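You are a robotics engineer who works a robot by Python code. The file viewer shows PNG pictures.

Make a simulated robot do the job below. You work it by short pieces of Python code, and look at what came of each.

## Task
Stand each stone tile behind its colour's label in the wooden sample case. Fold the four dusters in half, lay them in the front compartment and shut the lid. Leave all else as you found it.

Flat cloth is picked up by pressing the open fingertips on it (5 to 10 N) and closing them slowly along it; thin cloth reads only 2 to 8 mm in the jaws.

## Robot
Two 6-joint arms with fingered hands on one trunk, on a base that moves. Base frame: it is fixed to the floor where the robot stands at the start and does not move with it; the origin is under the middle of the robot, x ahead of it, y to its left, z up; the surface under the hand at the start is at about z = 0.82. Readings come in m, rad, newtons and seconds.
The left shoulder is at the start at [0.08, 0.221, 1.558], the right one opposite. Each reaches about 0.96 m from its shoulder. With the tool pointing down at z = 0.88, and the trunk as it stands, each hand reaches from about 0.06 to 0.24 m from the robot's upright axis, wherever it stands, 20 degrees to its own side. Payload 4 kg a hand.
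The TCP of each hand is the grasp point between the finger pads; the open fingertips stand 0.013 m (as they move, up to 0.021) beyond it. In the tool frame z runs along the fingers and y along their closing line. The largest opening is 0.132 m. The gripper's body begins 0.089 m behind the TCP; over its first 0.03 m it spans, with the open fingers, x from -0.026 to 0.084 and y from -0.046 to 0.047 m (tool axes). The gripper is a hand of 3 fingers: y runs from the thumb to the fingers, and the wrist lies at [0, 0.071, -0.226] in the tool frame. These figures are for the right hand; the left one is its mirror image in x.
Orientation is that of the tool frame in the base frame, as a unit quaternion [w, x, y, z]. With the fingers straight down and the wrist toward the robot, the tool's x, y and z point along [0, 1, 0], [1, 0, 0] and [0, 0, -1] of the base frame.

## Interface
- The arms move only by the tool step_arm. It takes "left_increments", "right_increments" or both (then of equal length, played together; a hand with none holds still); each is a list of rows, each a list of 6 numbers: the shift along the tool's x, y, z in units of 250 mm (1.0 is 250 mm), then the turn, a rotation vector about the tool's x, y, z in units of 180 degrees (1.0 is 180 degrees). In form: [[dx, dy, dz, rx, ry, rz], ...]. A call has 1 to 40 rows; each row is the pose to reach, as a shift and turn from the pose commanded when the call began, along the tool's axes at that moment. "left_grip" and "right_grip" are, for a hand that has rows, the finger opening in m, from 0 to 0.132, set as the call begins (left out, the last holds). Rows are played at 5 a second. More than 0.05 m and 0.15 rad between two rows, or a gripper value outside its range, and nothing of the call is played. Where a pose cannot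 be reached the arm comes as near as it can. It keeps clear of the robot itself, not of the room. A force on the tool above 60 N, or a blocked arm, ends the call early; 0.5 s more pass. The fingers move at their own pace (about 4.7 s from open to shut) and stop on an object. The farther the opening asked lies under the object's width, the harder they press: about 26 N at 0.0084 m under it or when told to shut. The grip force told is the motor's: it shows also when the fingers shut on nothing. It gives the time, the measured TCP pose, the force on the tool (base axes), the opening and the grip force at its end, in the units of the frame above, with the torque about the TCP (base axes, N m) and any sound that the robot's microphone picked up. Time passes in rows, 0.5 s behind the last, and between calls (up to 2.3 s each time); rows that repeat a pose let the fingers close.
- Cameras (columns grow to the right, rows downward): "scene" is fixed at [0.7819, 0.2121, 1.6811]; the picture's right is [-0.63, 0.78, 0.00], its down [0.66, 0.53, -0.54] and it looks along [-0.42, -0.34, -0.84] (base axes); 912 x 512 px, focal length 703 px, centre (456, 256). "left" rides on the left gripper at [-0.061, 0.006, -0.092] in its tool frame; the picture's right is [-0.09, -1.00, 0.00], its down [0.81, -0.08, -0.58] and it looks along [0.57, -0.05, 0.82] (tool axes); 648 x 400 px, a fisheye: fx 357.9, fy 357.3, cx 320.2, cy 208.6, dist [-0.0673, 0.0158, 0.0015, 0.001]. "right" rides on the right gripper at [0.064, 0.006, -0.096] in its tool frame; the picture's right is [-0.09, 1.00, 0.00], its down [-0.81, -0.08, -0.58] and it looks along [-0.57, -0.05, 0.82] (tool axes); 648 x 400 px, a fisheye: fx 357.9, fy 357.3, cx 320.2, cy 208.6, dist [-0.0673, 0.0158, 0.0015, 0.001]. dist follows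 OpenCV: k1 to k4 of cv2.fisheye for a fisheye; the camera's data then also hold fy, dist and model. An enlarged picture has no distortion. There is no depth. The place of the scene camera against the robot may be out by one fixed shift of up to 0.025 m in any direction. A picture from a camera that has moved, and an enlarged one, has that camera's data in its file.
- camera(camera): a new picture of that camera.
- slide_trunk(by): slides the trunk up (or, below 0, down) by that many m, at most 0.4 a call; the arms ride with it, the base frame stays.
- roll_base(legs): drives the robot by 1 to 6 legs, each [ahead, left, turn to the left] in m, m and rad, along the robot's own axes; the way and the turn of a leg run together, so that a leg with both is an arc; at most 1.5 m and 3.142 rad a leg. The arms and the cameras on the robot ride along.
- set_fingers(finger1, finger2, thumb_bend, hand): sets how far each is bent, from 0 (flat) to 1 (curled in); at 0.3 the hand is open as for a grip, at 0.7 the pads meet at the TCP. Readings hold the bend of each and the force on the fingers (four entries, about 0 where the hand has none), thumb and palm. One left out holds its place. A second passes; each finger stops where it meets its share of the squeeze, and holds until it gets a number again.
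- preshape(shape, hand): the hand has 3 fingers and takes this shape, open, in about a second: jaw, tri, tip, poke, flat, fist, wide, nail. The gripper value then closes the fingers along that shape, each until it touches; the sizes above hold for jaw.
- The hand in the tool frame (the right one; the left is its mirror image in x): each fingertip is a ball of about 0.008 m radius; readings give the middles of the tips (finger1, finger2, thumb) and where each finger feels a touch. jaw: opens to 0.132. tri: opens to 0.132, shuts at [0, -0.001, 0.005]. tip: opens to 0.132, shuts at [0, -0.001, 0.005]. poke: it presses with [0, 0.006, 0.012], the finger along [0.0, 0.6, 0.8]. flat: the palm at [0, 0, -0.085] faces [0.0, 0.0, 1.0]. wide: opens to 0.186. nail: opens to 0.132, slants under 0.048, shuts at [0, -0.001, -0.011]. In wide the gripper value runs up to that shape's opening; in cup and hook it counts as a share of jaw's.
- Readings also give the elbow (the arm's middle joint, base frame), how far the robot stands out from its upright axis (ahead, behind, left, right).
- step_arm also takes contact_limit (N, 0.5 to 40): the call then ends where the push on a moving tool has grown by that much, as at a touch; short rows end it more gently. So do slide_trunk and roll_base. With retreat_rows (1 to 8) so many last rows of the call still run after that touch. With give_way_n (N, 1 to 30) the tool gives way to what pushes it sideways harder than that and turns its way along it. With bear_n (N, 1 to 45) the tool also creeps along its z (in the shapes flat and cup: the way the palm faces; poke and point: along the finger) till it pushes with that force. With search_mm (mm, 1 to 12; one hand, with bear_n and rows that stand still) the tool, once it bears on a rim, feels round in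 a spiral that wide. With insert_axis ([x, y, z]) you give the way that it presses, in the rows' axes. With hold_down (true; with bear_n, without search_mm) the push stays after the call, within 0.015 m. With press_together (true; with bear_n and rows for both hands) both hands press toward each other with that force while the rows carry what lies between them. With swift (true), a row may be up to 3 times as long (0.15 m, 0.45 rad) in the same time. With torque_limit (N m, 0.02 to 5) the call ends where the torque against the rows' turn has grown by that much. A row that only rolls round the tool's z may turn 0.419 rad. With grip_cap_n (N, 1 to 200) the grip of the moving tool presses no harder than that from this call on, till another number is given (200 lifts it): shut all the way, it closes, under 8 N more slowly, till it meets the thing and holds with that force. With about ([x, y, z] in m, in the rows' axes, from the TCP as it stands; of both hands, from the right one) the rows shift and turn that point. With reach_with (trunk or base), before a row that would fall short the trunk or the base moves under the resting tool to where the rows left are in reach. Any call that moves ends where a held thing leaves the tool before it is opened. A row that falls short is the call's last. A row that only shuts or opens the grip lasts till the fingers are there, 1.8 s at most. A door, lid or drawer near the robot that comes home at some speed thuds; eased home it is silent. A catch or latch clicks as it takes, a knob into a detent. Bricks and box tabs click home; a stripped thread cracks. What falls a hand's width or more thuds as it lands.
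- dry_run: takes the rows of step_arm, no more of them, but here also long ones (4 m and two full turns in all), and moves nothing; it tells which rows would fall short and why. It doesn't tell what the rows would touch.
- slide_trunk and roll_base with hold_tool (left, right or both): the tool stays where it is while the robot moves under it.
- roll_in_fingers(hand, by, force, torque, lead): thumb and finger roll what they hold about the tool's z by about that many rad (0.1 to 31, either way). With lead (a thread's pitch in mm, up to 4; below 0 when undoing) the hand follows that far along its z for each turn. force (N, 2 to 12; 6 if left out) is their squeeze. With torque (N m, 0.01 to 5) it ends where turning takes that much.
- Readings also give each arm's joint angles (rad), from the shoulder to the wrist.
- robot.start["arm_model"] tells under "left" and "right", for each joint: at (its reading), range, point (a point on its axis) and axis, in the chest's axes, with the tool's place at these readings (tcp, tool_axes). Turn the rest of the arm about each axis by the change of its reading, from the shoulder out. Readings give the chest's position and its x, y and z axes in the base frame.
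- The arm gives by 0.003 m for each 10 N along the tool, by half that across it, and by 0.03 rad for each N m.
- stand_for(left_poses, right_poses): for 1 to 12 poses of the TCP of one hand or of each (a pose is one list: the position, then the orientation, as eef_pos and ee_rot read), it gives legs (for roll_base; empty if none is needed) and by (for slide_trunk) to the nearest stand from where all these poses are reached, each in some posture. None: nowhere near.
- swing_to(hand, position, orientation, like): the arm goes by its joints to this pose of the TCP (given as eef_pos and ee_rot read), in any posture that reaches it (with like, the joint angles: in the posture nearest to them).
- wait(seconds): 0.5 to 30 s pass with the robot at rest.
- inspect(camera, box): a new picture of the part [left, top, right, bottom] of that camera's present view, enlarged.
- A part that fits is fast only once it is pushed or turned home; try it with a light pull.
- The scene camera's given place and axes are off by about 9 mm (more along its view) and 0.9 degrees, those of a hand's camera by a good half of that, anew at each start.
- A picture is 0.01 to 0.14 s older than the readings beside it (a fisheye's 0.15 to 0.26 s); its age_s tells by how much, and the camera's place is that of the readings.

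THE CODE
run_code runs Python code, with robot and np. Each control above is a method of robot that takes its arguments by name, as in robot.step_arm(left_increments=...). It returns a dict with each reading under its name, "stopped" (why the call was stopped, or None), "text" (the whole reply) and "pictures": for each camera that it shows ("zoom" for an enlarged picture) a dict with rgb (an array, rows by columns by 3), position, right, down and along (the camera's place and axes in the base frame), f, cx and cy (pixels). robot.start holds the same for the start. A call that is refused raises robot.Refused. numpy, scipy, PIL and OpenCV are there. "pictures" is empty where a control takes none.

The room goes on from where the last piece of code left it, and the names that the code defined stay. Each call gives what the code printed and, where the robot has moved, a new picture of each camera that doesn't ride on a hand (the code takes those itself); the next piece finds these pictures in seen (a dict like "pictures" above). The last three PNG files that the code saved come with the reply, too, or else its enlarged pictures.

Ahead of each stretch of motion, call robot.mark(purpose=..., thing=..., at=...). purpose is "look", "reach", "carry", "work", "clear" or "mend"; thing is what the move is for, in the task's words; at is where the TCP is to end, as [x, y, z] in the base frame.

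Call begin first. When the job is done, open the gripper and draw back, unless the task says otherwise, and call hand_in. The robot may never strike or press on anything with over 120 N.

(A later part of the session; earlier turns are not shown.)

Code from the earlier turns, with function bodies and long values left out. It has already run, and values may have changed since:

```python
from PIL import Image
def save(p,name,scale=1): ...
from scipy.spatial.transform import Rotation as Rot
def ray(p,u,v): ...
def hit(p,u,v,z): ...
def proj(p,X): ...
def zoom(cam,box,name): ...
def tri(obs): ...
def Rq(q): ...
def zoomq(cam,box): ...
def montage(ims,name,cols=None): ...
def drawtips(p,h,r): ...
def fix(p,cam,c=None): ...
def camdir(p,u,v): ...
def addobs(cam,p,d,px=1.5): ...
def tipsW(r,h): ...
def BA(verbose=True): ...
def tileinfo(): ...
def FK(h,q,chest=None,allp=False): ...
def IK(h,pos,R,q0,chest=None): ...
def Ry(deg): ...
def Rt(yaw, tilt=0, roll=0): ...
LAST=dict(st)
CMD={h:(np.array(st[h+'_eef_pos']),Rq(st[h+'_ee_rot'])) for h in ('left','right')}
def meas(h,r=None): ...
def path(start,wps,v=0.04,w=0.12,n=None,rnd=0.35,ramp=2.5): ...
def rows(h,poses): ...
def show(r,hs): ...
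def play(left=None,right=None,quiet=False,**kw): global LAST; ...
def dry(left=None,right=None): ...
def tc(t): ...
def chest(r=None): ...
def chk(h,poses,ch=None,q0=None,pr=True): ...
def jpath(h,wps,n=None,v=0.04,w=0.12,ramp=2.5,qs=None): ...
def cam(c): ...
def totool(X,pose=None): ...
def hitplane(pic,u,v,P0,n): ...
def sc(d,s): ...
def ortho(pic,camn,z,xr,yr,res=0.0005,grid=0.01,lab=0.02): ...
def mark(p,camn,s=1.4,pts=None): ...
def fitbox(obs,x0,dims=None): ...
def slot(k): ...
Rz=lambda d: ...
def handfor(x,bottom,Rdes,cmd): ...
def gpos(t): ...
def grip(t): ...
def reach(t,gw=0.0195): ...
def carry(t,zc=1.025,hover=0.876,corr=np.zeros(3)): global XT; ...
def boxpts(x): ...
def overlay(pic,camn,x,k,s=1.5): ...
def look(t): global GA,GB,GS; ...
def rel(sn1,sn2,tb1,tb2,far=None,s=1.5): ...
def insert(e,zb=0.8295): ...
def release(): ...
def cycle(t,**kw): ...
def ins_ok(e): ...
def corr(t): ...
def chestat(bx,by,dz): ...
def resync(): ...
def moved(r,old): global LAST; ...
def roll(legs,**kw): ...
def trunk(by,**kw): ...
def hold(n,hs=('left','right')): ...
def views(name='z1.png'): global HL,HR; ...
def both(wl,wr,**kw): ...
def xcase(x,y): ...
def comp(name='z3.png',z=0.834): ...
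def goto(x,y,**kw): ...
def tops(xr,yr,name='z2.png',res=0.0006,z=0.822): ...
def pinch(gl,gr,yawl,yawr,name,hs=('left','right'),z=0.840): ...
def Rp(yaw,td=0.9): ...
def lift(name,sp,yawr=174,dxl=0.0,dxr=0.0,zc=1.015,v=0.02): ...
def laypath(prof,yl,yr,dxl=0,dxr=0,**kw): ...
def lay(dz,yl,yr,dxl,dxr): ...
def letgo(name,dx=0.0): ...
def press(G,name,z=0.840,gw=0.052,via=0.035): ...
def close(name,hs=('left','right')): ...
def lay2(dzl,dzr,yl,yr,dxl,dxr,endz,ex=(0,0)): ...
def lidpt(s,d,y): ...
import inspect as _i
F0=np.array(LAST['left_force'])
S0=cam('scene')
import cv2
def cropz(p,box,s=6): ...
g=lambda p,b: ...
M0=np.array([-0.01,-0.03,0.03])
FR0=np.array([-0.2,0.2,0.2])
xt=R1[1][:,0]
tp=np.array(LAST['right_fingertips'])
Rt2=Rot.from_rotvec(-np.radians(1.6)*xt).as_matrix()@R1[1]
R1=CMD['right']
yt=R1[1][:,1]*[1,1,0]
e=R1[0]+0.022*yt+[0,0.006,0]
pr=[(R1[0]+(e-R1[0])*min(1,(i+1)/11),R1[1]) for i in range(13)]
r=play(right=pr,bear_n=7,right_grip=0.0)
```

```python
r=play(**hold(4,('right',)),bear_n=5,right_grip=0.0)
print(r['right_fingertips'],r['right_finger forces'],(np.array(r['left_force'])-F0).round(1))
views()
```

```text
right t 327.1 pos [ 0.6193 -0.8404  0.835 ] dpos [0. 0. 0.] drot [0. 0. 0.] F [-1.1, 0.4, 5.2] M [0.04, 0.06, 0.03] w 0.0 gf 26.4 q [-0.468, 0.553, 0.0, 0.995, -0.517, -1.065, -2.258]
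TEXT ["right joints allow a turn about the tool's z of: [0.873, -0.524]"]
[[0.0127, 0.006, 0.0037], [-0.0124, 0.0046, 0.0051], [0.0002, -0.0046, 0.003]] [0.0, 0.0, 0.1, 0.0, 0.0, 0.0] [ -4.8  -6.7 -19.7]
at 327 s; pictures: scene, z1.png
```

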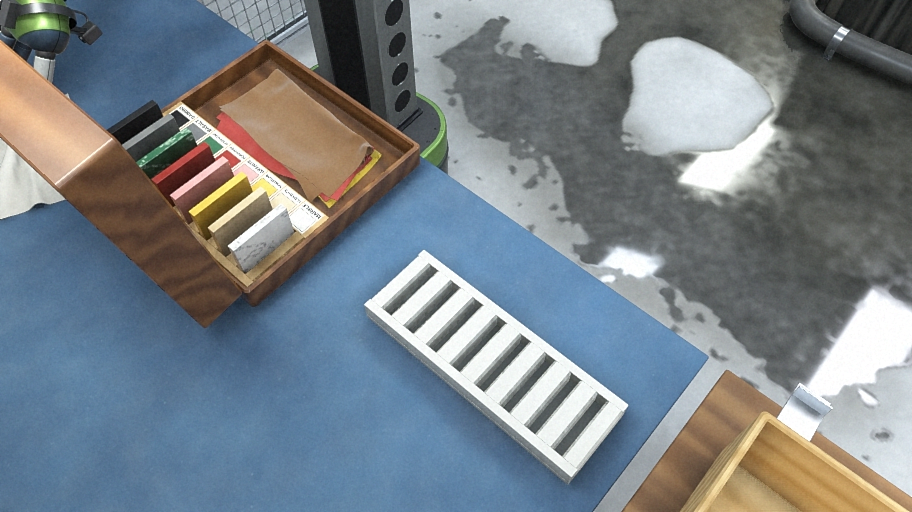

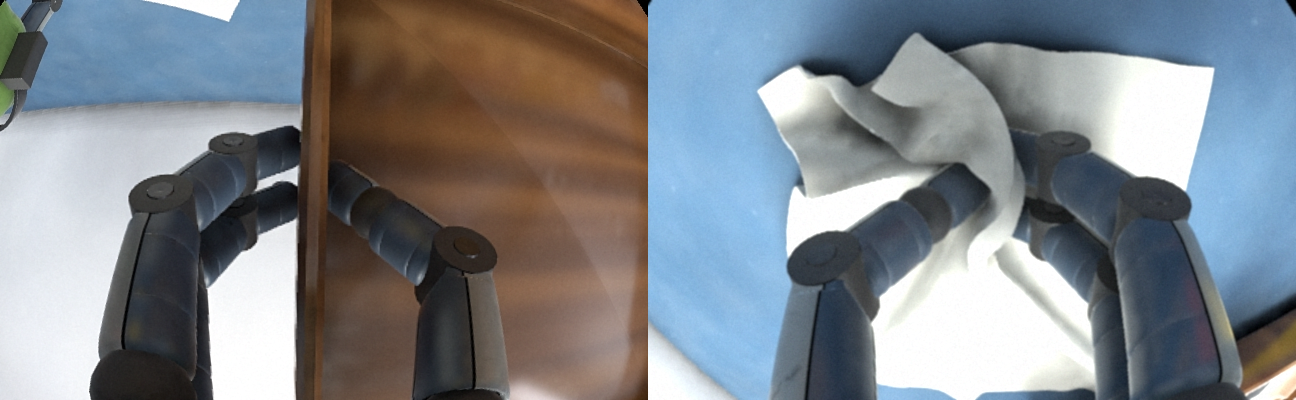

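```python
R1=CMD['right']
a=R1[0]+[0,-0.002,0.011];e=R1[0]+[-0.008,-0.055,0.012]
pr=path(R1,[(a,R1[1]),(e,R1[1])],v=0.006)+[(e,R1[1])]*2
d=dry(right=pr);assert 'every row is in reach' in d['text']
robot.mark(purpose='mend',thing='white duster',at=[float(v) for v in e])
r=play(right=pr,contact_limit=16)
print(r['right_fingertips'],r['right_finger forces'],(np.array(r['left_force'])-F0).round(1))
views();tops((0.45,0.85),(-1.0,-0.6),'z2.png',res=0.0007)
```

```text
every row is in reach
right fingertips at the last pose, as now bent (base frame): [[0.601, -0.906, 0.84], [0.609, -0.883, 0.839], [0.615, -0.897, 0.841]]
right t 331.0 pos [ 0.6095 -0.8912  0.8447] dpos [-1.8  4.2 -2.3] drot [ 0.5  0.1 -0.2] F [9.3, 4.3, -0.9] M [0.02, -0.04, 0.12] w 0.0 gf 26.0 q [-0.387, 0.445, 0.0, 1.201, -0.443, -1.112, -2.388]
TEXT ["right joints allow a turn about the tool's z of: [1.396, -0.349]"]
[[0.0127, 0.006, 0.0037], [-0.0119, 0.0065, 0.0057], [0.0001, -0.0031, 0.0036]] [0.0, 0.0, 0.1, 0.0, 0.1, 0.1] [ -5.3  -8.2 -19.1]
at 331 s; pictures: scene, z1.png, z2.png
```

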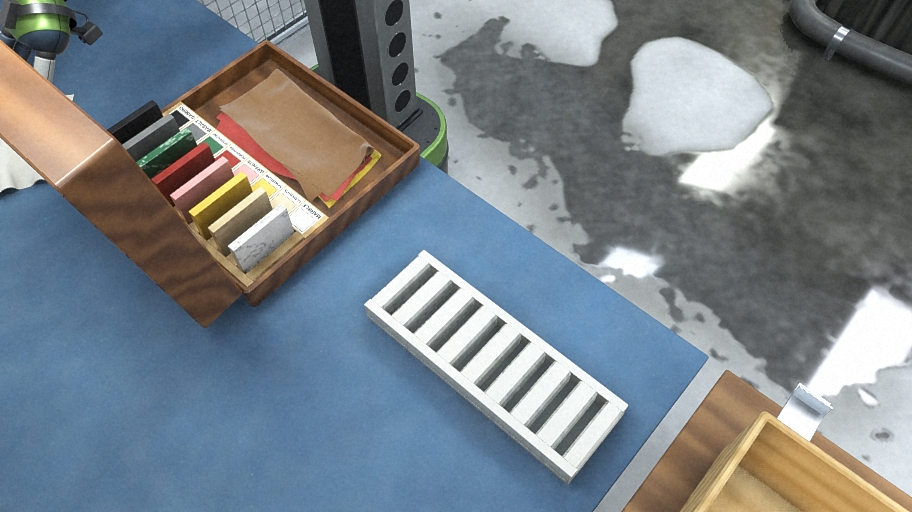

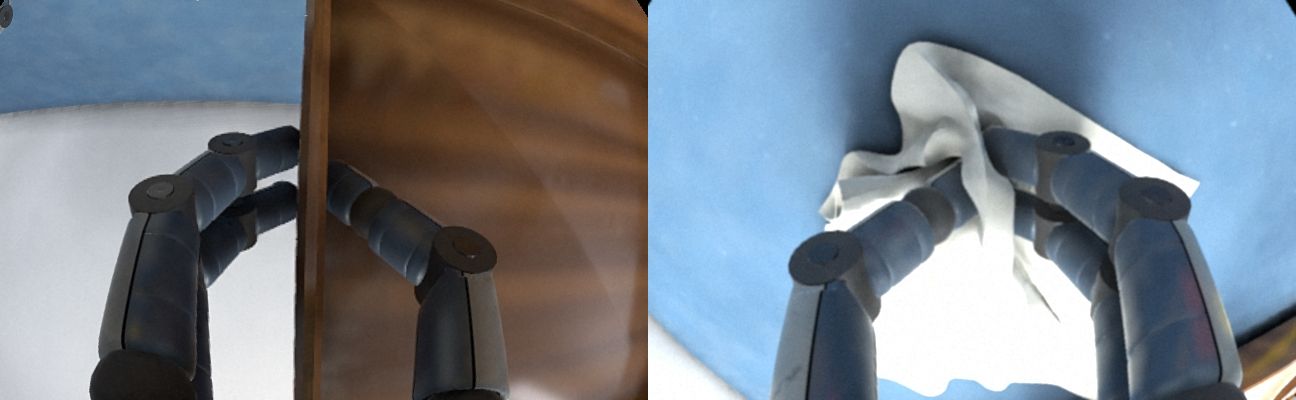

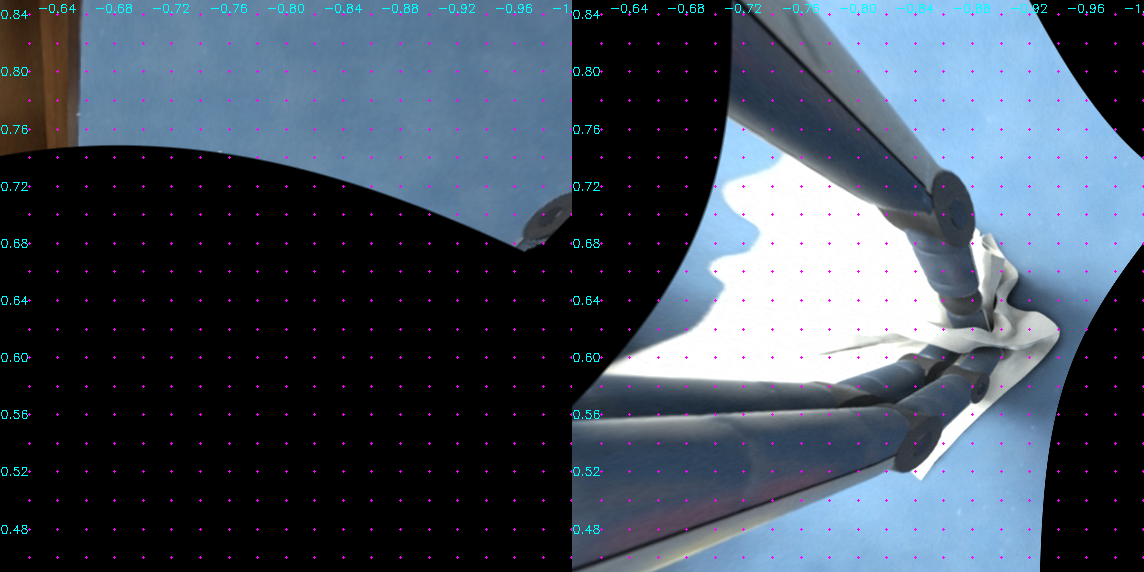

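```python
r=robot.wait(seconds=1.0);LAST=r
print(r['right_force'],r['right_moment'],r['right_grip_force'],r['right_grip_width'],(np.array(r['left_force'])-F0).round(1))
views();save(zoomq('right',[340,300,500,400]),'z2.png')
```

```text
[-2.0, 12.8, -0.6] [0.04, 0.02, 0.07] 26.2 0.0 [ -4.7  -8.3 -18.7]
at 332 s; pictures: scene, z1.png, z2.png
```

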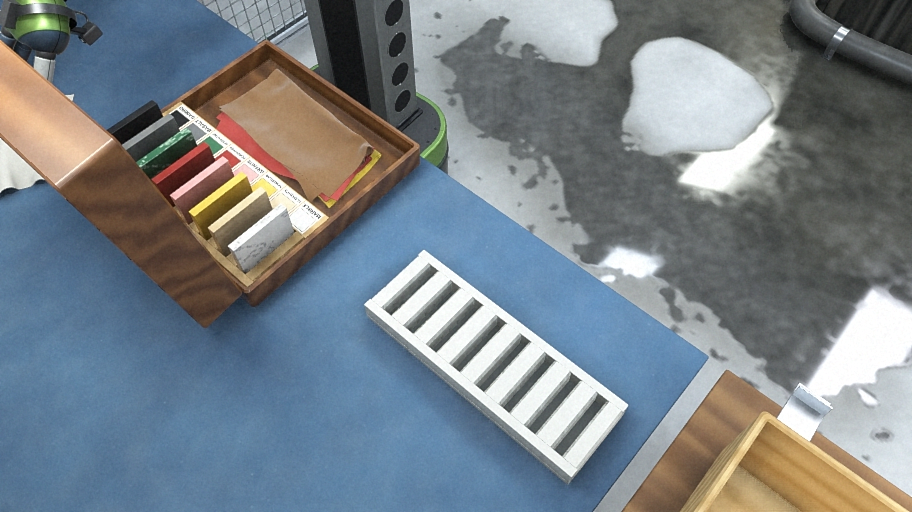

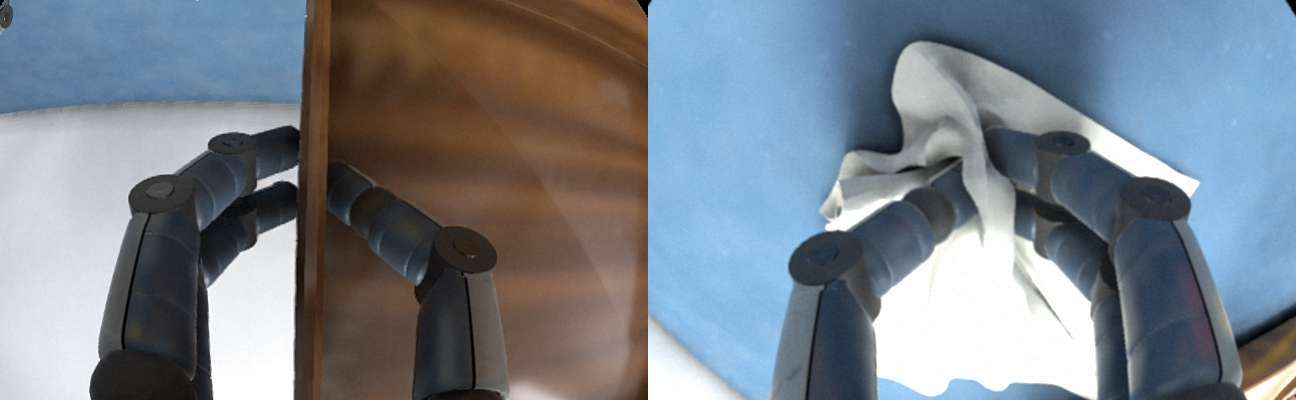

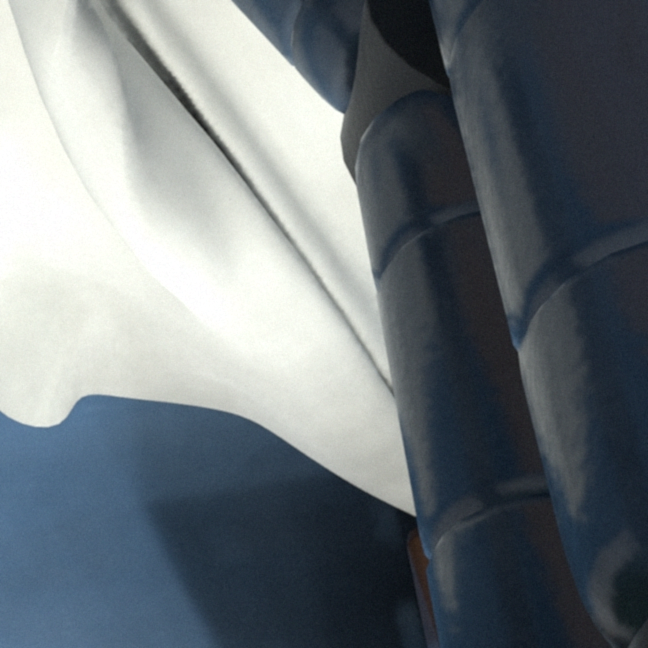

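```python
R1=CMD['right']
e=R1[0]+[-0.035,-0.014,-0.002]
pr=path(R1,[(e,R1[1])],v=0.007)+[(e,R1[1])]*4
d=dry(right=pr);assert 'every row is in reach' in d['text']
robot.mark(purpose='mend',thing='white duster',at=[float(v) for v in e])
r=play(right=pr)
print(r['right_fingertips'],r['right_finger forces'],(np.array(r['left_force'])-F0).round(1))
views();tops((0.45,0.85),(-1.0,-0.6),'z2.png',res=0.0007)
```

```text
every row is in reach
right fingertips at the last pose, as now bent (base frame): [[0.566, -0.92, 0.839], [0.572, -0.896, 0.836], [0.579, -0.911, 0.839]]
right t 334.7 pos [ 0.5757 -0.9029  0.8437] dpos [-0.6  6.5 -1.3] drot [ 0.6 -0.1 -0.2] F [0.2, 15.8, -0.6] M [0.23, 0.06, 0.08] w 0.0 gf 26.0 q [-0.391, 0.333, 0.0, 1.365, -0.436, -1.159, -2.407]
TEXT ["right joints allow a turn about the tool's z of: [5.585, -0.349]"]
[[0.0127, 0.006, 0.0037], [-0.0119, 0.0065, 0.0057], [0.0001, -0.0031, 0.0036]] [0.1, 0.0, 0.0, 0.0, 0.0, 0.0] [ -5.   -9.2 -18.5]
at 335 s; pictures: scene, z1.png, z2.png
```

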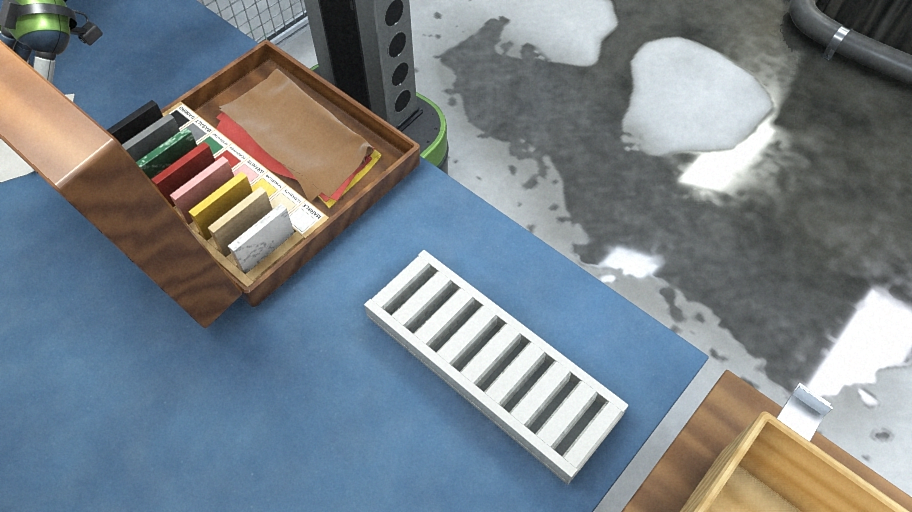

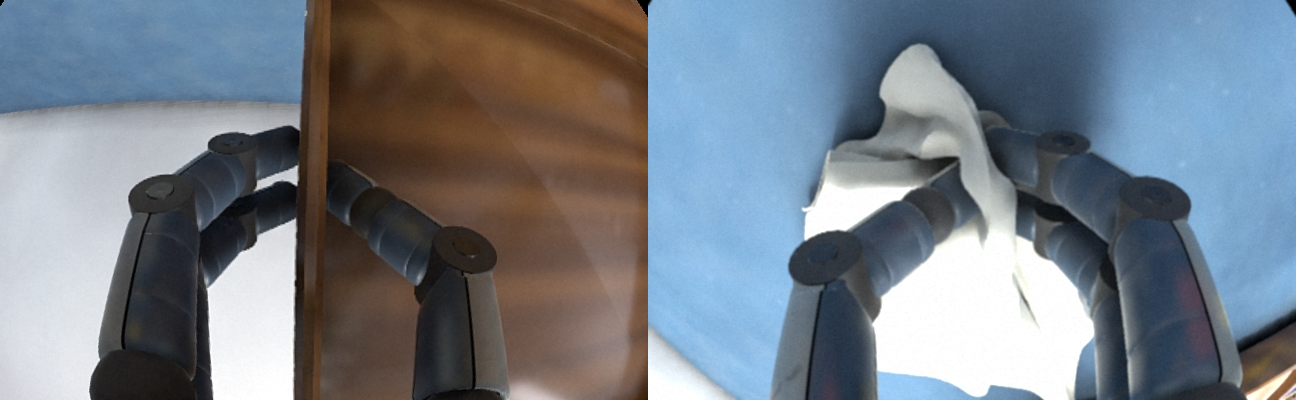

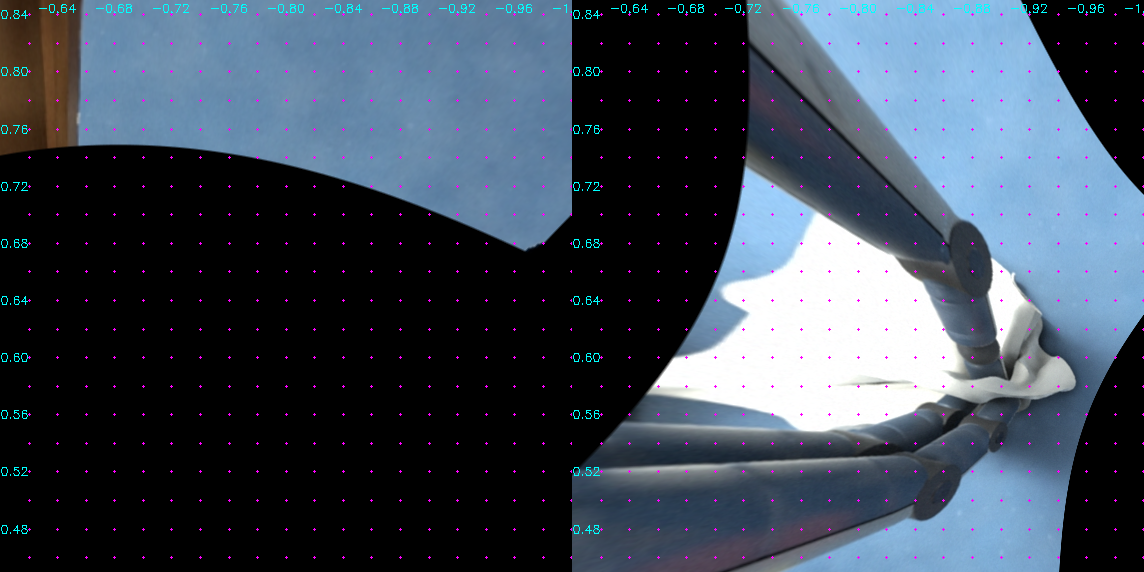

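```python
R1=CMD['right'];L2=CMD['left']
e=R1[0]+[-0.004,-0.025,-0.003];el=L2[0]+[0,0.009,0.012]
pr=path(R1,[(e,R1[1])],n=7)+[(e,R1[1])]*4
pl=path(L2,[(el,L2[1])],n=7)+[(el,L2[1])]*4
d=dry(pl,pr);assert 'every row is in reach' in d['text']
robot.mark(purpose='mend',thing='white duster',at=[float(v) for v in e])
r=play(pl,pr)
print(r['right_fingertips'],r['right_finger forces'],(np.array(r['left_force'])-F0).round(1),r['left_finger forces'])
views();tops((0.45,0.85),(-1.0,-0.6),'z2.png',res=0.0007)
```

```text
every row is in reach
left fingertips at the last pose, as now bent (base frame): [[0.635, -0.639, 1.022], [0.652, -0.639, 1.039], [0.642, -0.619, 1.034]]
right fingertips at the last pose, as now bent (base frame): [[0.562, -0.945, 0.836], [0.568, -0.921, 0.833], [0.575, -0.936, 0.836]]
left t 337.0 pos [ 0.6407 -0.6303  1.0305] dpos [ 1.  -6.3 -4.3] drot [-0.2  0.2 -0.4] F [-2.0, -9.8, -20.5] M [0.07, -0.13, 0.1] w 0.0027 gf 26.0 q [-0.141, 0.234, 0.0, 1.862, -0.798, -1.428, -1.342]
right t 337.0 pos [ 0.5715 -0.935   0.8402] dpos [-0.8 -0.6 -1.8] drot [ 0.   0.2 -0.5] F [0.3, 0.9, 2.1] M [-0.07, 0.05, 0.0] w 0.0 gf 25.1 q [-0.34, 0.295, 0.0, 1.41, -0.419, -1.152, -2.459]
TEXT ["left joints allow a turn about the tool's z of: [1.396, -1.047]", "right joints allow a turn about the tool's z of: [1.92, -0.349]"]
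[[0.0127, 0.006, 0.0037], [-0.0116, 0.0059, 0.0062], [-0.0002, -0.0036, 0.0014]] [0.0, 0.1, 0.1, 0.1, 0.0, 0.0] [ -4.5  -7.9 -19.3] [14.8, 12.2, 0.1, 0.0, 20.1, 0.0]
at 337 s; pictures: scene, z1.png, z2.png
```

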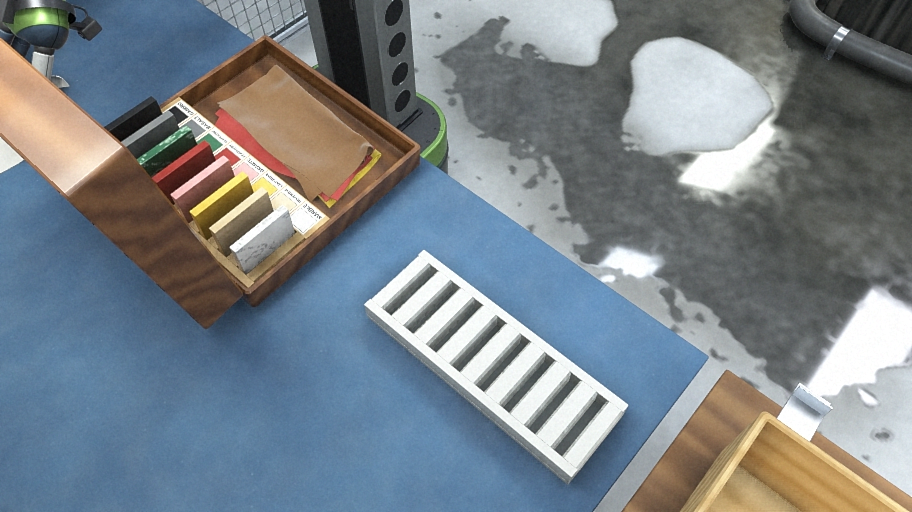

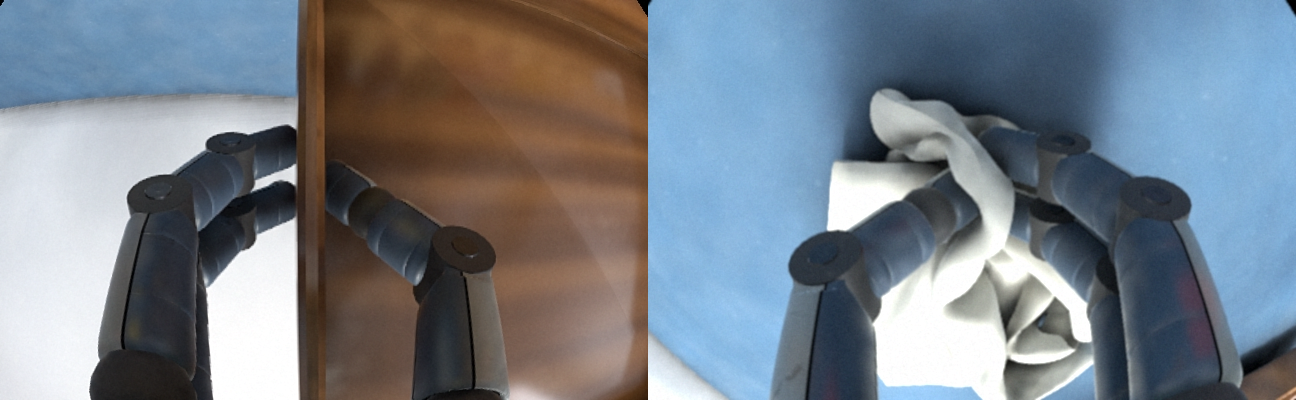

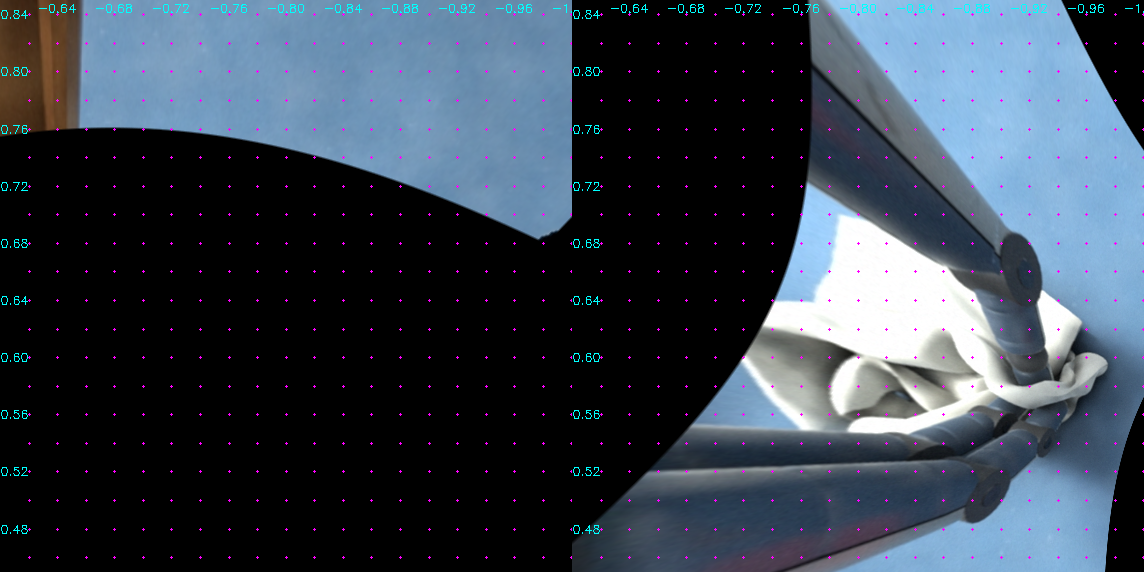

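```python
R1=CMD['right'];L2=CMD['left'];print(L2[0])
wl=[(np.array([0.6397,-0.638,1.0138]),L2[1]),(np.array([0.6412,-0.645,1.0065]),L2[1])]
for e in ([0.56,-0.935,1.09],[0.60,-0.93,1.09],[0.62,-0.92,1.085]):
    pr=path(R1,[(np.array(e),R1[1])],n=14);pl=path(L2,wl,n=14)
    d=dry(pl,pr)
```

```text
[ 0.6397461  -0.624       1.03477036]
every row is in reach
left fingertips at the last pose, as now bent (base frame): [[0.638, -0.661, 0.993], [0.654, -0.661, 1.011], [0.644, -0.641, 1.005]]
right fingertips at the last pose, as now bent (base frame): [[0.55, -0.945, 1.084], [0.556, -0.922, 1.081], [0.563, -0.937, 1.085]]
every row is in reach
left fingertips at the last pose, as now bent (base frame): [[0.638, -0.661, 0.993], [0.654, -0.661, 1.011], [0.644, -0.641, 1.005]]
right fingertips at the last pose, as now bent (base frame): [[0.59, -0.941, 1.084], [0.596, -0.918, 1.081], [0.603, -0.932, 1.085]]
every row is in reach
left fingertips at the last pose, as now bent (base frame): [[0.638, -0.661, 0.993], [0.654, -0.661, 1.011], [0.644, -0.641, 1.005]]
right fingertips at the last pose, as now bent (base frame): [[0.61, -0.931, 1.079], [0.616, -0.908, 1.076], [0.623, -0.922, 1.08]]
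at 337 s; pictures: scene
```

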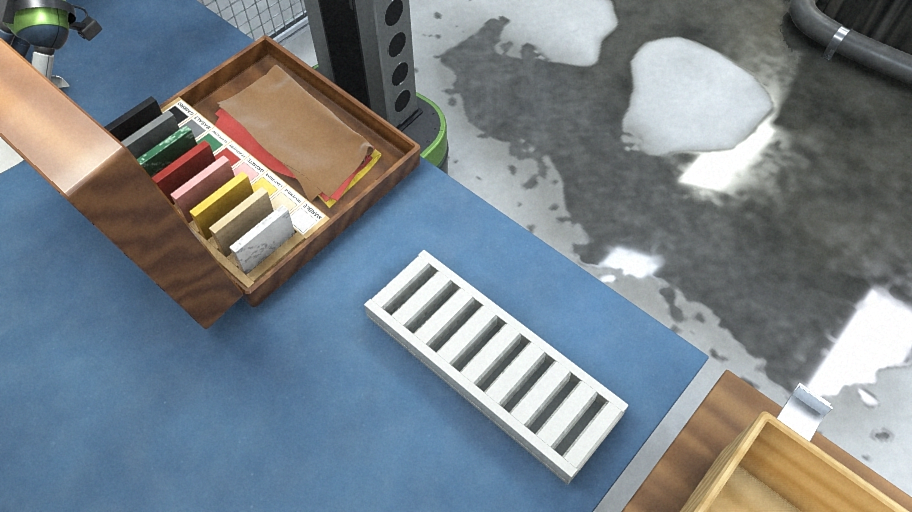

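```python
e=np.array([0.55,-0.915,1.09])
pr=path(R1,[(e,R1[1])],n=15);pl=path(L2,wl,n=13)
d=dry(pl,pr);assert 'every row is in reach' in d['text']
robot.mark(purpose='mend',thing='case set back down, white duster hung out',at=[float(v) for v in e])
r=play(pl,pr)
print(r['right_fingertips'],(np.array(r['left_force'])-F0).round(1),r['left_finger forces'],r['text'][-300:])
views();S4=cam('scene')
for nm,b in (('rear right',(125,95,185,135)),('front right',(245,35,295,71)),('front left',(385,125,431,165)),('rear left',(225,270,275,312))):
    print(nm,np.round(cv2.phaseCorrelate(g(S0,b),g(S4,b))[0],2))
```

```text
every row is in reach
left fingertips at the last pose, as now bent (base frame): [[0.638, -0.661, 0.993], [0.654, -0.661, 1.011], [0.644, -0.641, 1.005]]
right fingertips at the last pose, as now bent (base frame): [[0.54, -0.925, 1.084], [0.546, -0.902, 1.082], [0.553, -0.917, 1.085]]
left t 341.4 pos [ 0.6435 -0.6445  1.0085] dpos [2.3 0.5 2. ] drot [ 0.2 -0.3  0.1] F [2.2, 3.6, -6.7] M [0.14, -0.12, 0.18] w 0.003 gf 26.1 q [-0.18, 0.223, 0.0, 1.801, -0.84, -1.401, -1.258]
right t 341.4 pos [ 0.5491 -0.9151  1.0881] dpos [-0.9 -0.1 -1.9] drot [-0.1  0.1 -0.5] F [0.2, -0.7, -1.0] M [0.11, 0.01, 0.01] w 0.0 gf 26.3 q [-0.394, 0.492, 0.0, 1.885, -0.419, -1.787, -2.686]
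TEXT ["left joints allow a turn about the tool's z of: [1.396, -4.538]", "right joints allow a turn about the tool's z of: [0.524, -0.349]"]
[[0.0127, 0.006, 0.0037], [-0.0116, 0.0059, 0.0062], [-0.0002, -0.0036, 0.0014]] [-0.3  5.5 -5.5] [11.4, 10.0, 0.0, 0.0, 26.9, 0.1] rn about the tool's z of: [0.524, -0.349]
trunk travel left (down, up): [-0.661, 0.179]
robot x, y, heading: [-0.0363, -0.8615, -0.002]
stands out: [0.71, 0.29, 0.31, 0.31]
chest position: [-0.0341, -0.8587, 1.4084]
chest axes: [[1.0, 0.0036, -0.0036], [-0.0036, 1.0, -0.0013], [0.0036, 0.0014, 1.0]]
rear right [-0.36  0.71]
front right [-0.43  0.37]
front left [-0.13  0.13]
rear left [0.2  1.23]
at 342 s; pictures: scene, z1.png
```

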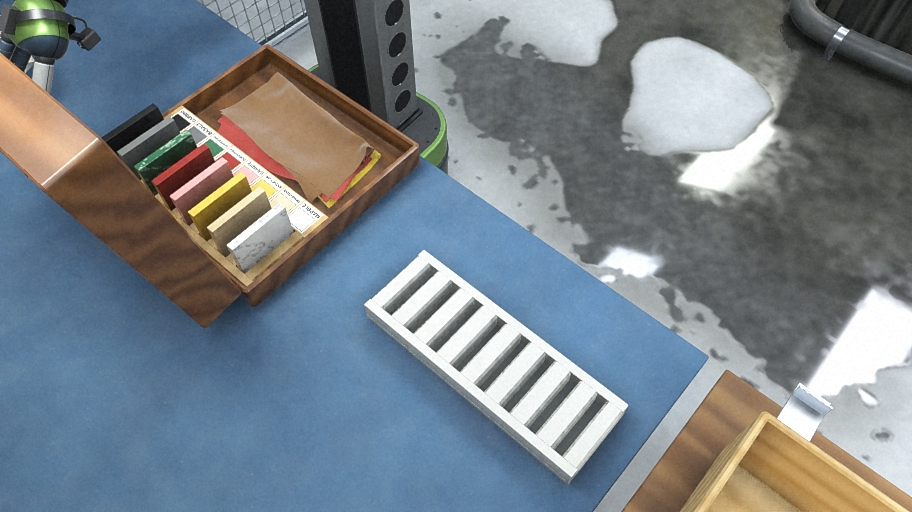

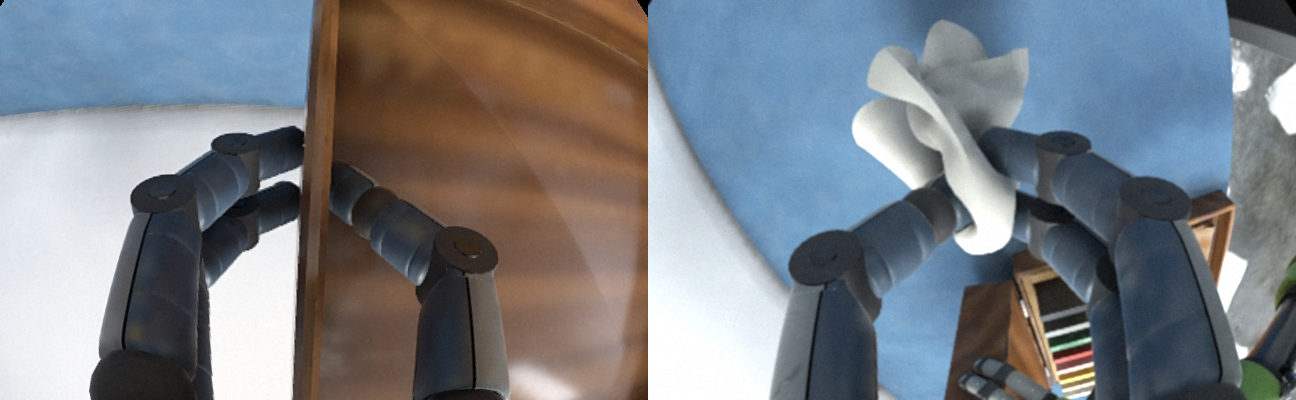

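```python
L2=CMD['left']
Rl=Rt(-178,0,-30)
print(Rl.round(2))
back=L2[0]+np.array([-0.045,-0.002,0.035])
e=np.array([0.53,-0.70,1.0])
for Rl in (Rt(-178,0,-30),Rt(-178,0,-45),Rt(-178,0,-60)):
    q,err=IK('left',e,Rl,np.array([-0.201,-0.106,0.0,2.272,-0.175,-1.482,-2.927]),chest());print(q.round(2),err,(e+Rl@[0,0.071,-0.226]).round(3),(e+Rl@[-0.061,0.006,-0.092]).round(3),(Rl@[0.57,-0.05,0.82]).round(2))
am=robot.start['arm_model']['left'];print([ (j['range']) for j in am['joints']] if 'joints' in am else am.keys())
```

```text
[[ 0.03 -1.    0.  ]
 [-0.87 -0.03 -0.5 ]
 [ 0.5   0.02 -0.87]]
[ 0.11  0.2   0.    1.92  0.45 -1.42 -2.93] 2.7455809505815777e-09 [ 0.459 -0.589  1.197] [ 0.522 -0.601  1.049] [ 0.07 -0.9  -0.43]
[ 0.22  0.18  0.    1.84  0.73 -1.35 -2.94] 1.222710165724593e-09 [ 0.459 -0.542  1.162] [ 0.522 -0.592  1.022] [ 0.07 -0.98 -0.18]
[ 0.3   0.18  0.    1.71  1.01 -1.29 -2.98] 1.4300247553259762e-07 [ 0.459 -0.506  1.115] [ 0.522 -0.59   0.993] [ 0.07 -0.99  0.08]
dict_keys(['at', 'range', 'point', 'axis', 'slides', 'tcp', 'tool_axes'])
at 342 s; pictures: none, as the robot has not moved
```

```python
Rl=Rt(-178,0,-30)
a=path(L2,[(L2[0]+[-0.001,-0.002,-0.002],L2[1])],n=3)
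CMD0=CMD['left']
w=jpath('left',[(L2[0]+np.array([-0.04,-0.003,0.025]),L2[1]),(e,Rl)],qs=[np.array(LAST['left_joint angles']),np.array([0.11,0.2,0,1.92,0.45,-1.42,-2.93])],v=0.03,w=0.13)
pl=a+[(p+np.array([-0.001,-0.002,-0.002])*(1-(i+1)/len(w)),R) for i,(p,R) in enumerate(w)]
print(len(pl))
for p,R in pl[::2]:
    T=np.array([[0.012,0.033,0.005],[-0.012,0.033,0.005],[0,-0.034,0.004],[0,-0.05,-0.06],[0,0.05,-0.06],[-0.061,0.006,-0.092]])@R.T+p
    print(p.round(3),'max x - rim',np.round([t[0]-(0.600+(t[2]-0.878)*np.tan(np.radians(8))) for t in T],3),'y',T[:3,1].round(3))
d=dry(pl)
```

```text
20
[ 0.641 -0.645  1.006] max x - rim [ 0.034  0.019  0.027 -0.024 -0.026 -0.088] y [-0.679 -0.678 -0.611]
[ 0.64  -0.647  1.004] max x - rim [ 0.033  0.018  0.026 -0.025 -0.027 -0.089] y [-0.68  -0.68  -0.613]
[ 0.621 -0.648  1.017] max x - rim [ 0.012 -0.003  0.005 -0.046 -0.048 -0.11 ] y [-0.682 -0.681 -0.614]
[ 0.594 -0.659  1.015] max x - rim [-0.018 -0.034 -0.017 -0.062 -0.076 -0.135] y [-0.693 -0.691 -0.625]
[ 0.582 -0.674  0.996] max x - rim [-0.035 -0.052 -0.021 -0.054 -0.089 -0.137] y [-0.709 -0.703 -0.643]
[ 0.567 -0.687  0.985] max x - rim [-0.056 -0.073 -0.027 -0.048 -0.104 -0.137] y [-0.721 -0.711 -0.66 ]
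[ 0.553 -0.696  0.982] max x - rim [-0.078 -0.092 -0.035 -0.044 -0.119 -0.133] y [-0.728 -0.713 -0.675]
[ 0.541 -0.701  0.984] max x - rim [-0.097 -0.107 -0.043 -0.043 -0.132 -0.125] y [-0.728 -0.71  -0.687]
[ 0.533 -0.702  0.991] max x - rim [-0.112 -0.117 -0.049 -0.043 -0.141 -0.114] y [-0.722 -0.702 -0.696]
[ 0.53  -0.7    0.999] max x - rim [-0.119 -0.119 -0.052 -0.044 -0.144 -0.104] y [-0.715 -0.694 -0.701]
every row is in reach
left fingertips at the last pose, as now bent (base frame): [[0.519, -0.695, 0.989], [0.52, -0.716, 1.001], [0.538, -0.704, 0.998]]
at 342 s; pictures: scene
```

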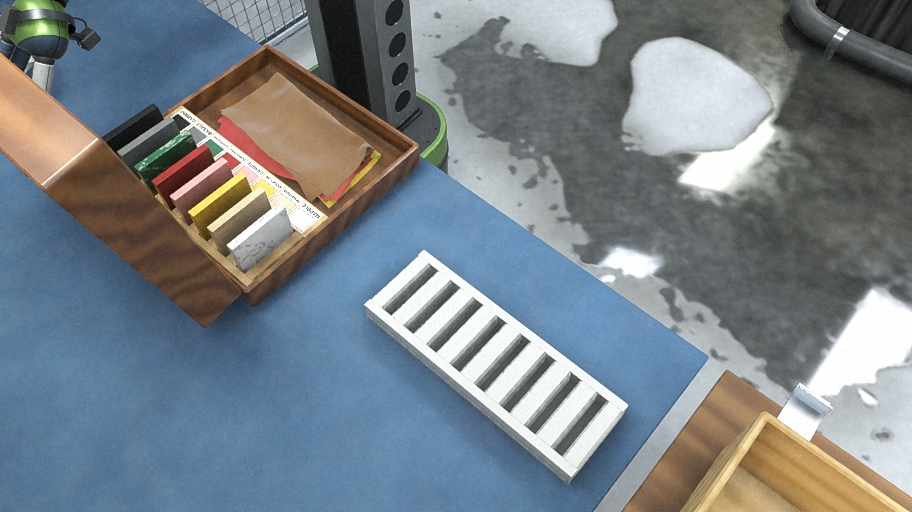

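```python
w=jpath('left',[(L2[0]+np.array([-0.05,-0.003,0.028]),L2[1]),(e,Rl)],qs=[np.array(LAST['left_joint angles']),np.array([0.11,0.2,0,1.92,0.45,-1.42,-2.93])],v=0.03,w=0.13)
pl=a+[(p+np.array([-0.001,-0.002,-0.002])*(1-(i+1)/len(w)),R) for i,(p,R) in enumerate(w)]
d=dry(pl);assert 'every row is in reach' in d['text']
robot.mark(purpose='clear',thing='lid of the sample case',at=[float(v) for v in e])
r=play(pl,left_grip=0.066)
views();save(zoomq('left',[200,0,460,400]),'z2.png')
```

```text
every row is in reach
left fingertips at the last pose, as now bent (base frame): [[0.519, -0.695, 0.989], [0.52, -0.716, 1.001], [0.538, -0.704, 0.998]]
left t 348.6 pos [ 0.5299 -0.7021  1.0008] dpos [-0.1 -2.1  0.8] drot [ 0.3  0.1 -0.1] F [1.3, -2.0, -1.2] M [0.06, -0.03, -0.03] w 0.0659 gf 0.0 q [0.108, 0.195, 0.0, 1.943, 0.449, -1.428, -2.925]
TEXT ["left joints allow a turn about the tool's z of: [0.0, -1.222]"]
at 349 s; pictures: scene, z1.png, z2.png
```

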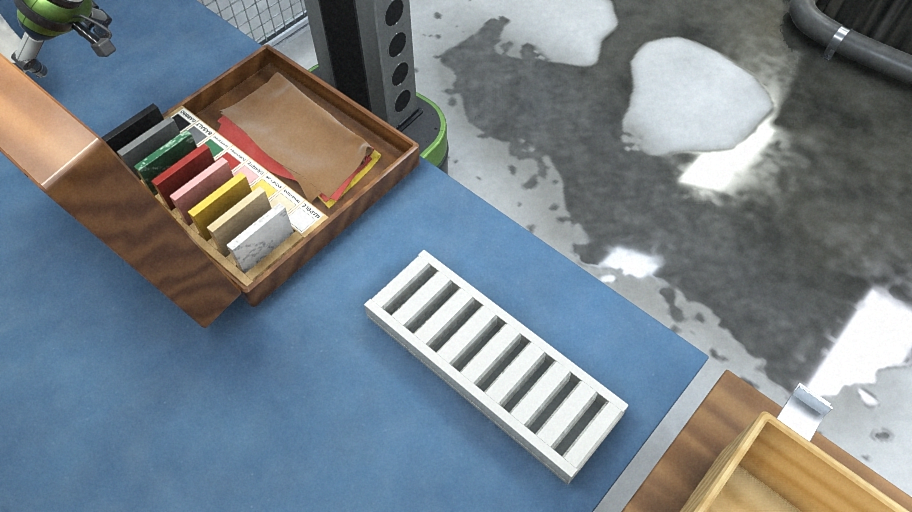

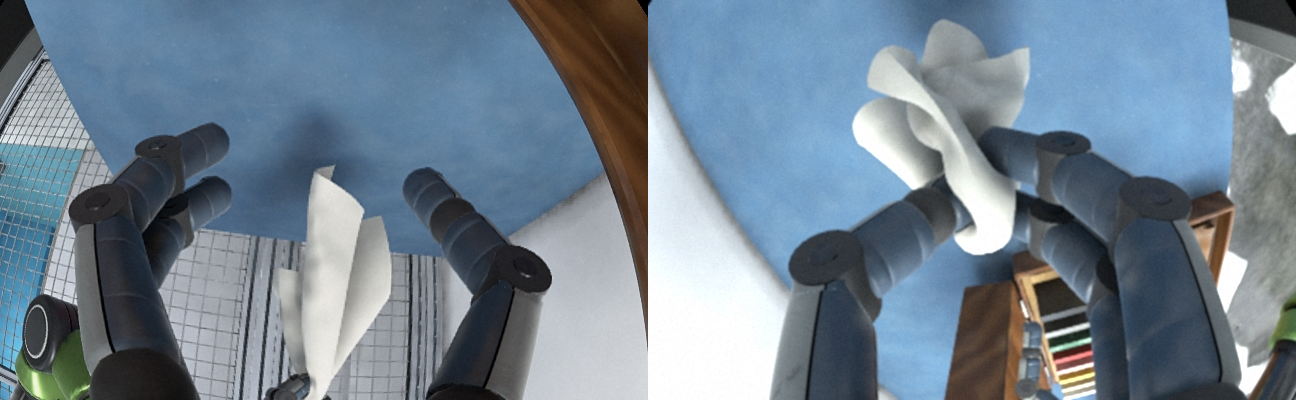

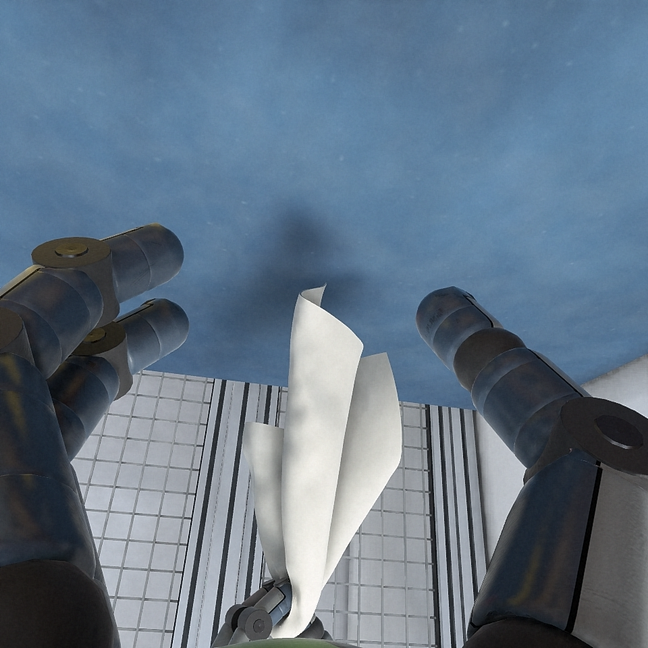

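```python
ZA=zoomq('left',[220,150,460,400]);ZB=zoomq('right',[170,0,430,260])
A=np.asarray(ZA['rgb'])[::-1,::-1]
Image.fromarray(np.ascontiguousarray(A)).resize((972,972),Image.LANCZOS).save('z1.png');save(ZB,'z2.png')
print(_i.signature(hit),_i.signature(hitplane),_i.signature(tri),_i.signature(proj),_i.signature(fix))
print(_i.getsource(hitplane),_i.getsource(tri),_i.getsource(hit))
```

```text
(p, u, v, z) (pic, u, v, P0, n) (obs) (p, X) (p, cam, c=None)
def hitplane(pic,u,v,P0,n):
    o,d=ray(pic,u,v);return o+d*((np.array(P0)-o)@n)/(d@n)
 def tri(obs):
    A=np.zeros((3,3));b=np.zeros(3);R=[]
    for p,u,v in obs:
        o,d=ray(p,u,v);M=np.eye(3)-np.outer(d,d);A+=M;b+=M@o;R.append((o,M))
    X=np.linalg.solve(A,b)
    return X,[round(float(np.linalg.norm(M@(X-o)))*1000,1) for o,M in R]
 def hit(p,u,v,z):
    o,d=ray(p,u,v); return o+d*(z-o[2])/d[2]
at 349 s; pictures: z1.png, z2.png
```

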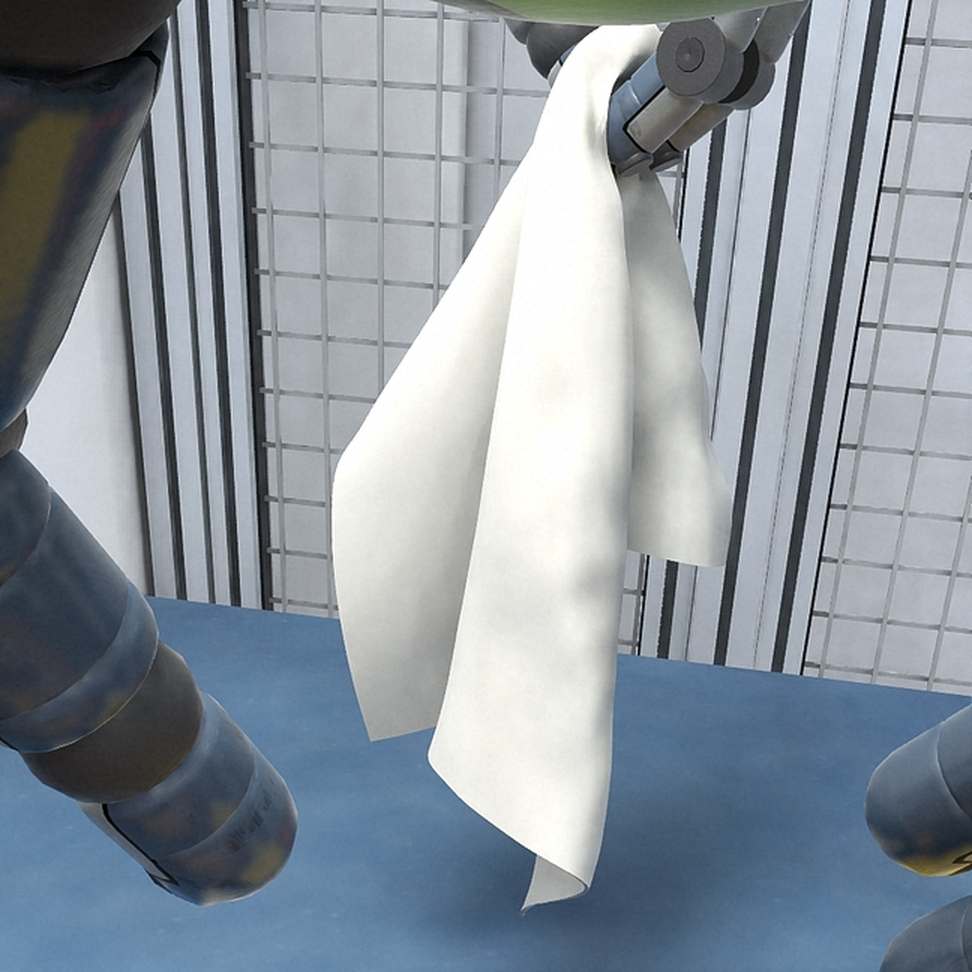

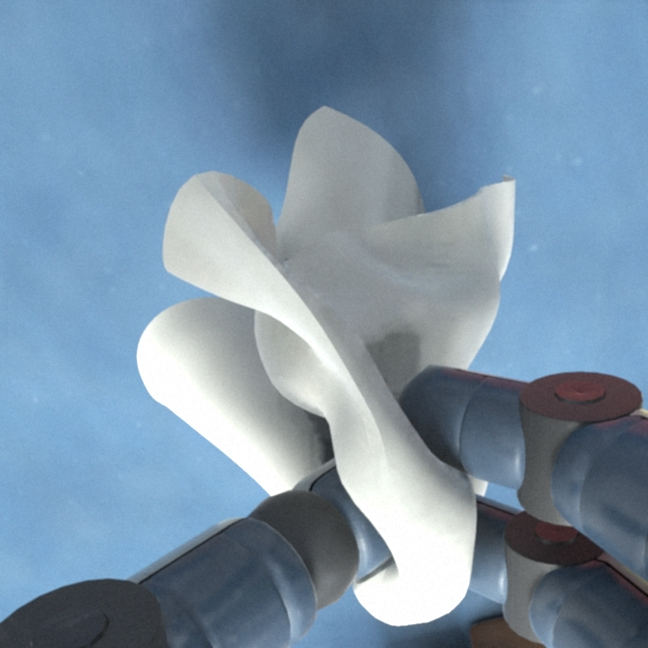

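```python
ZAf=fix(ZA,'left');ZBf=fix(ZB,'right')
def up2(u,v): return 647-u/1.5,647-v/1.5
for nm,uv in dict(NL=(525,912),lobeR=(590,885),lobeL=(430,760),FL=(372,740),far=(335,470),NR=(725,565),pinch=(612,150)).items():
    print(nm,[hitplane(ZAf,*up2(*uv),[0,y,0],np.array([0,1.,0])).round(3) for y in (-0.87,-0.895,-0.92)])
for nm,a_,b_ in (('FL',(372,740),(325,107)),('NR',(725,565),(515,178)),('far',(335,470),(140,360))):
    print(nm,tri([(ZAf,*up2(*a_)),(ZBf,*b_)]))
```

```text
NL [array([ 0.557, -0.87 ,  0.882]), array([ 0.56 , -0.895,  0.866]), array([ 0.563, -0.92 ,  0.849])]
lobeR [array([ 0.539, -0.87 ,  0.893]), array([ 0.54 , -0.895,  0.878]), array([ 0.542, -0.92 ,  0.863])]
lobeL [array([ 0.585, -0.87 ,  0.926]), array([ 0.59 , -0.895,  0.914]), array([ 0.596, -0.92 ,  0.902])]
FL [array([ 0.601, -0.87 ,  0.93 ]), array([ 0.608, -0.895,  0.919]), array([ 0.615, -0.92 ,  0.907])]
far [array([ 0.609, -0.87 ,  1.002]), array([ 0.617, -0.895,  0.996]), array([ 0.625, -0.92 ,  0.991])]
NR [array([ 0.513, -0.87 ,  0.988]), array([ 0.512, -0.895,  0.981]), array([ 0.511, -0.92 ,  0.974])]
pinch [array([ 0.547, -0.87 ,  1.075]), array([ 0.549, -0.895,  1.076]), array([ 0.552, -0.92 ,  1.077])]
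FL (array([ 0.58966108, -0.95499762,  0.89055219]), [33.9, 33.9])
NR (array([ 0.50925614, -0.93198843,  0.97065538]), [1.3, 1.3])
far (array([ 0.6258559 , -0.92771968,  0.98836545]), [1.5, 1.5])
at 349 s; pictures: none, as the robot has not moved
```

```python
am=robot.start['arm_model']['left'];print(np.round(am['range'],2).tolist())
Rl=Rt(-175,0,-45);e=np.array([0.556,-0.815,0.897])
pl=path(CMD['left'],[(e,Rl)],v=0.03)
d=dry(pl);assert 'every row is in reach' in d['text']
robot.mark(purpose='reach',thing='corner of the white duster',at=[0.556,-0.885,0.893])
r=play(pl,left_grip=0.06)
views();ZC=zoomq('left',[200,100,460,400])
Image.fromarray(np.ascontiguousarray(np.asarray(ZC['rgb'])[::-1,::-1])).resize((972,972),Image.LANCZOS).save('z2.png')
```

```text
[[-1.87, 1.87], [-1.15, 2.16], [0.0, 0.0], [0.03, 2.57], [-2.86, 2.86], [-2.01, 2.01], [-3.0, 3.0]]
every row is in reach
left fingertips at the last pose, as now bent (base frame): [[0.515, -0.815, 0.888], [0.517, -0.832, 0.905], [0.598, -0.817, 0.892]]
left t 350.7 pos [ 0.556  -0.8173  0.8972] dpos [ 0.  -2.3  0.2] drot [ 0.2  0.2 -0.2] F [0.9, -1.3, -0.9] M [-0.06, -0.08, -0.05] w 0.0597 gf 0.2 q [-0.058, 0.169, 0.0, 1.566, 0.597, -0.976, -2.852]
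TEXT ["left joints allow a turn about the tool's z of: [0.0, -1.92]"]
at 351 s; pictures: scene, z1.png, z2.png
```

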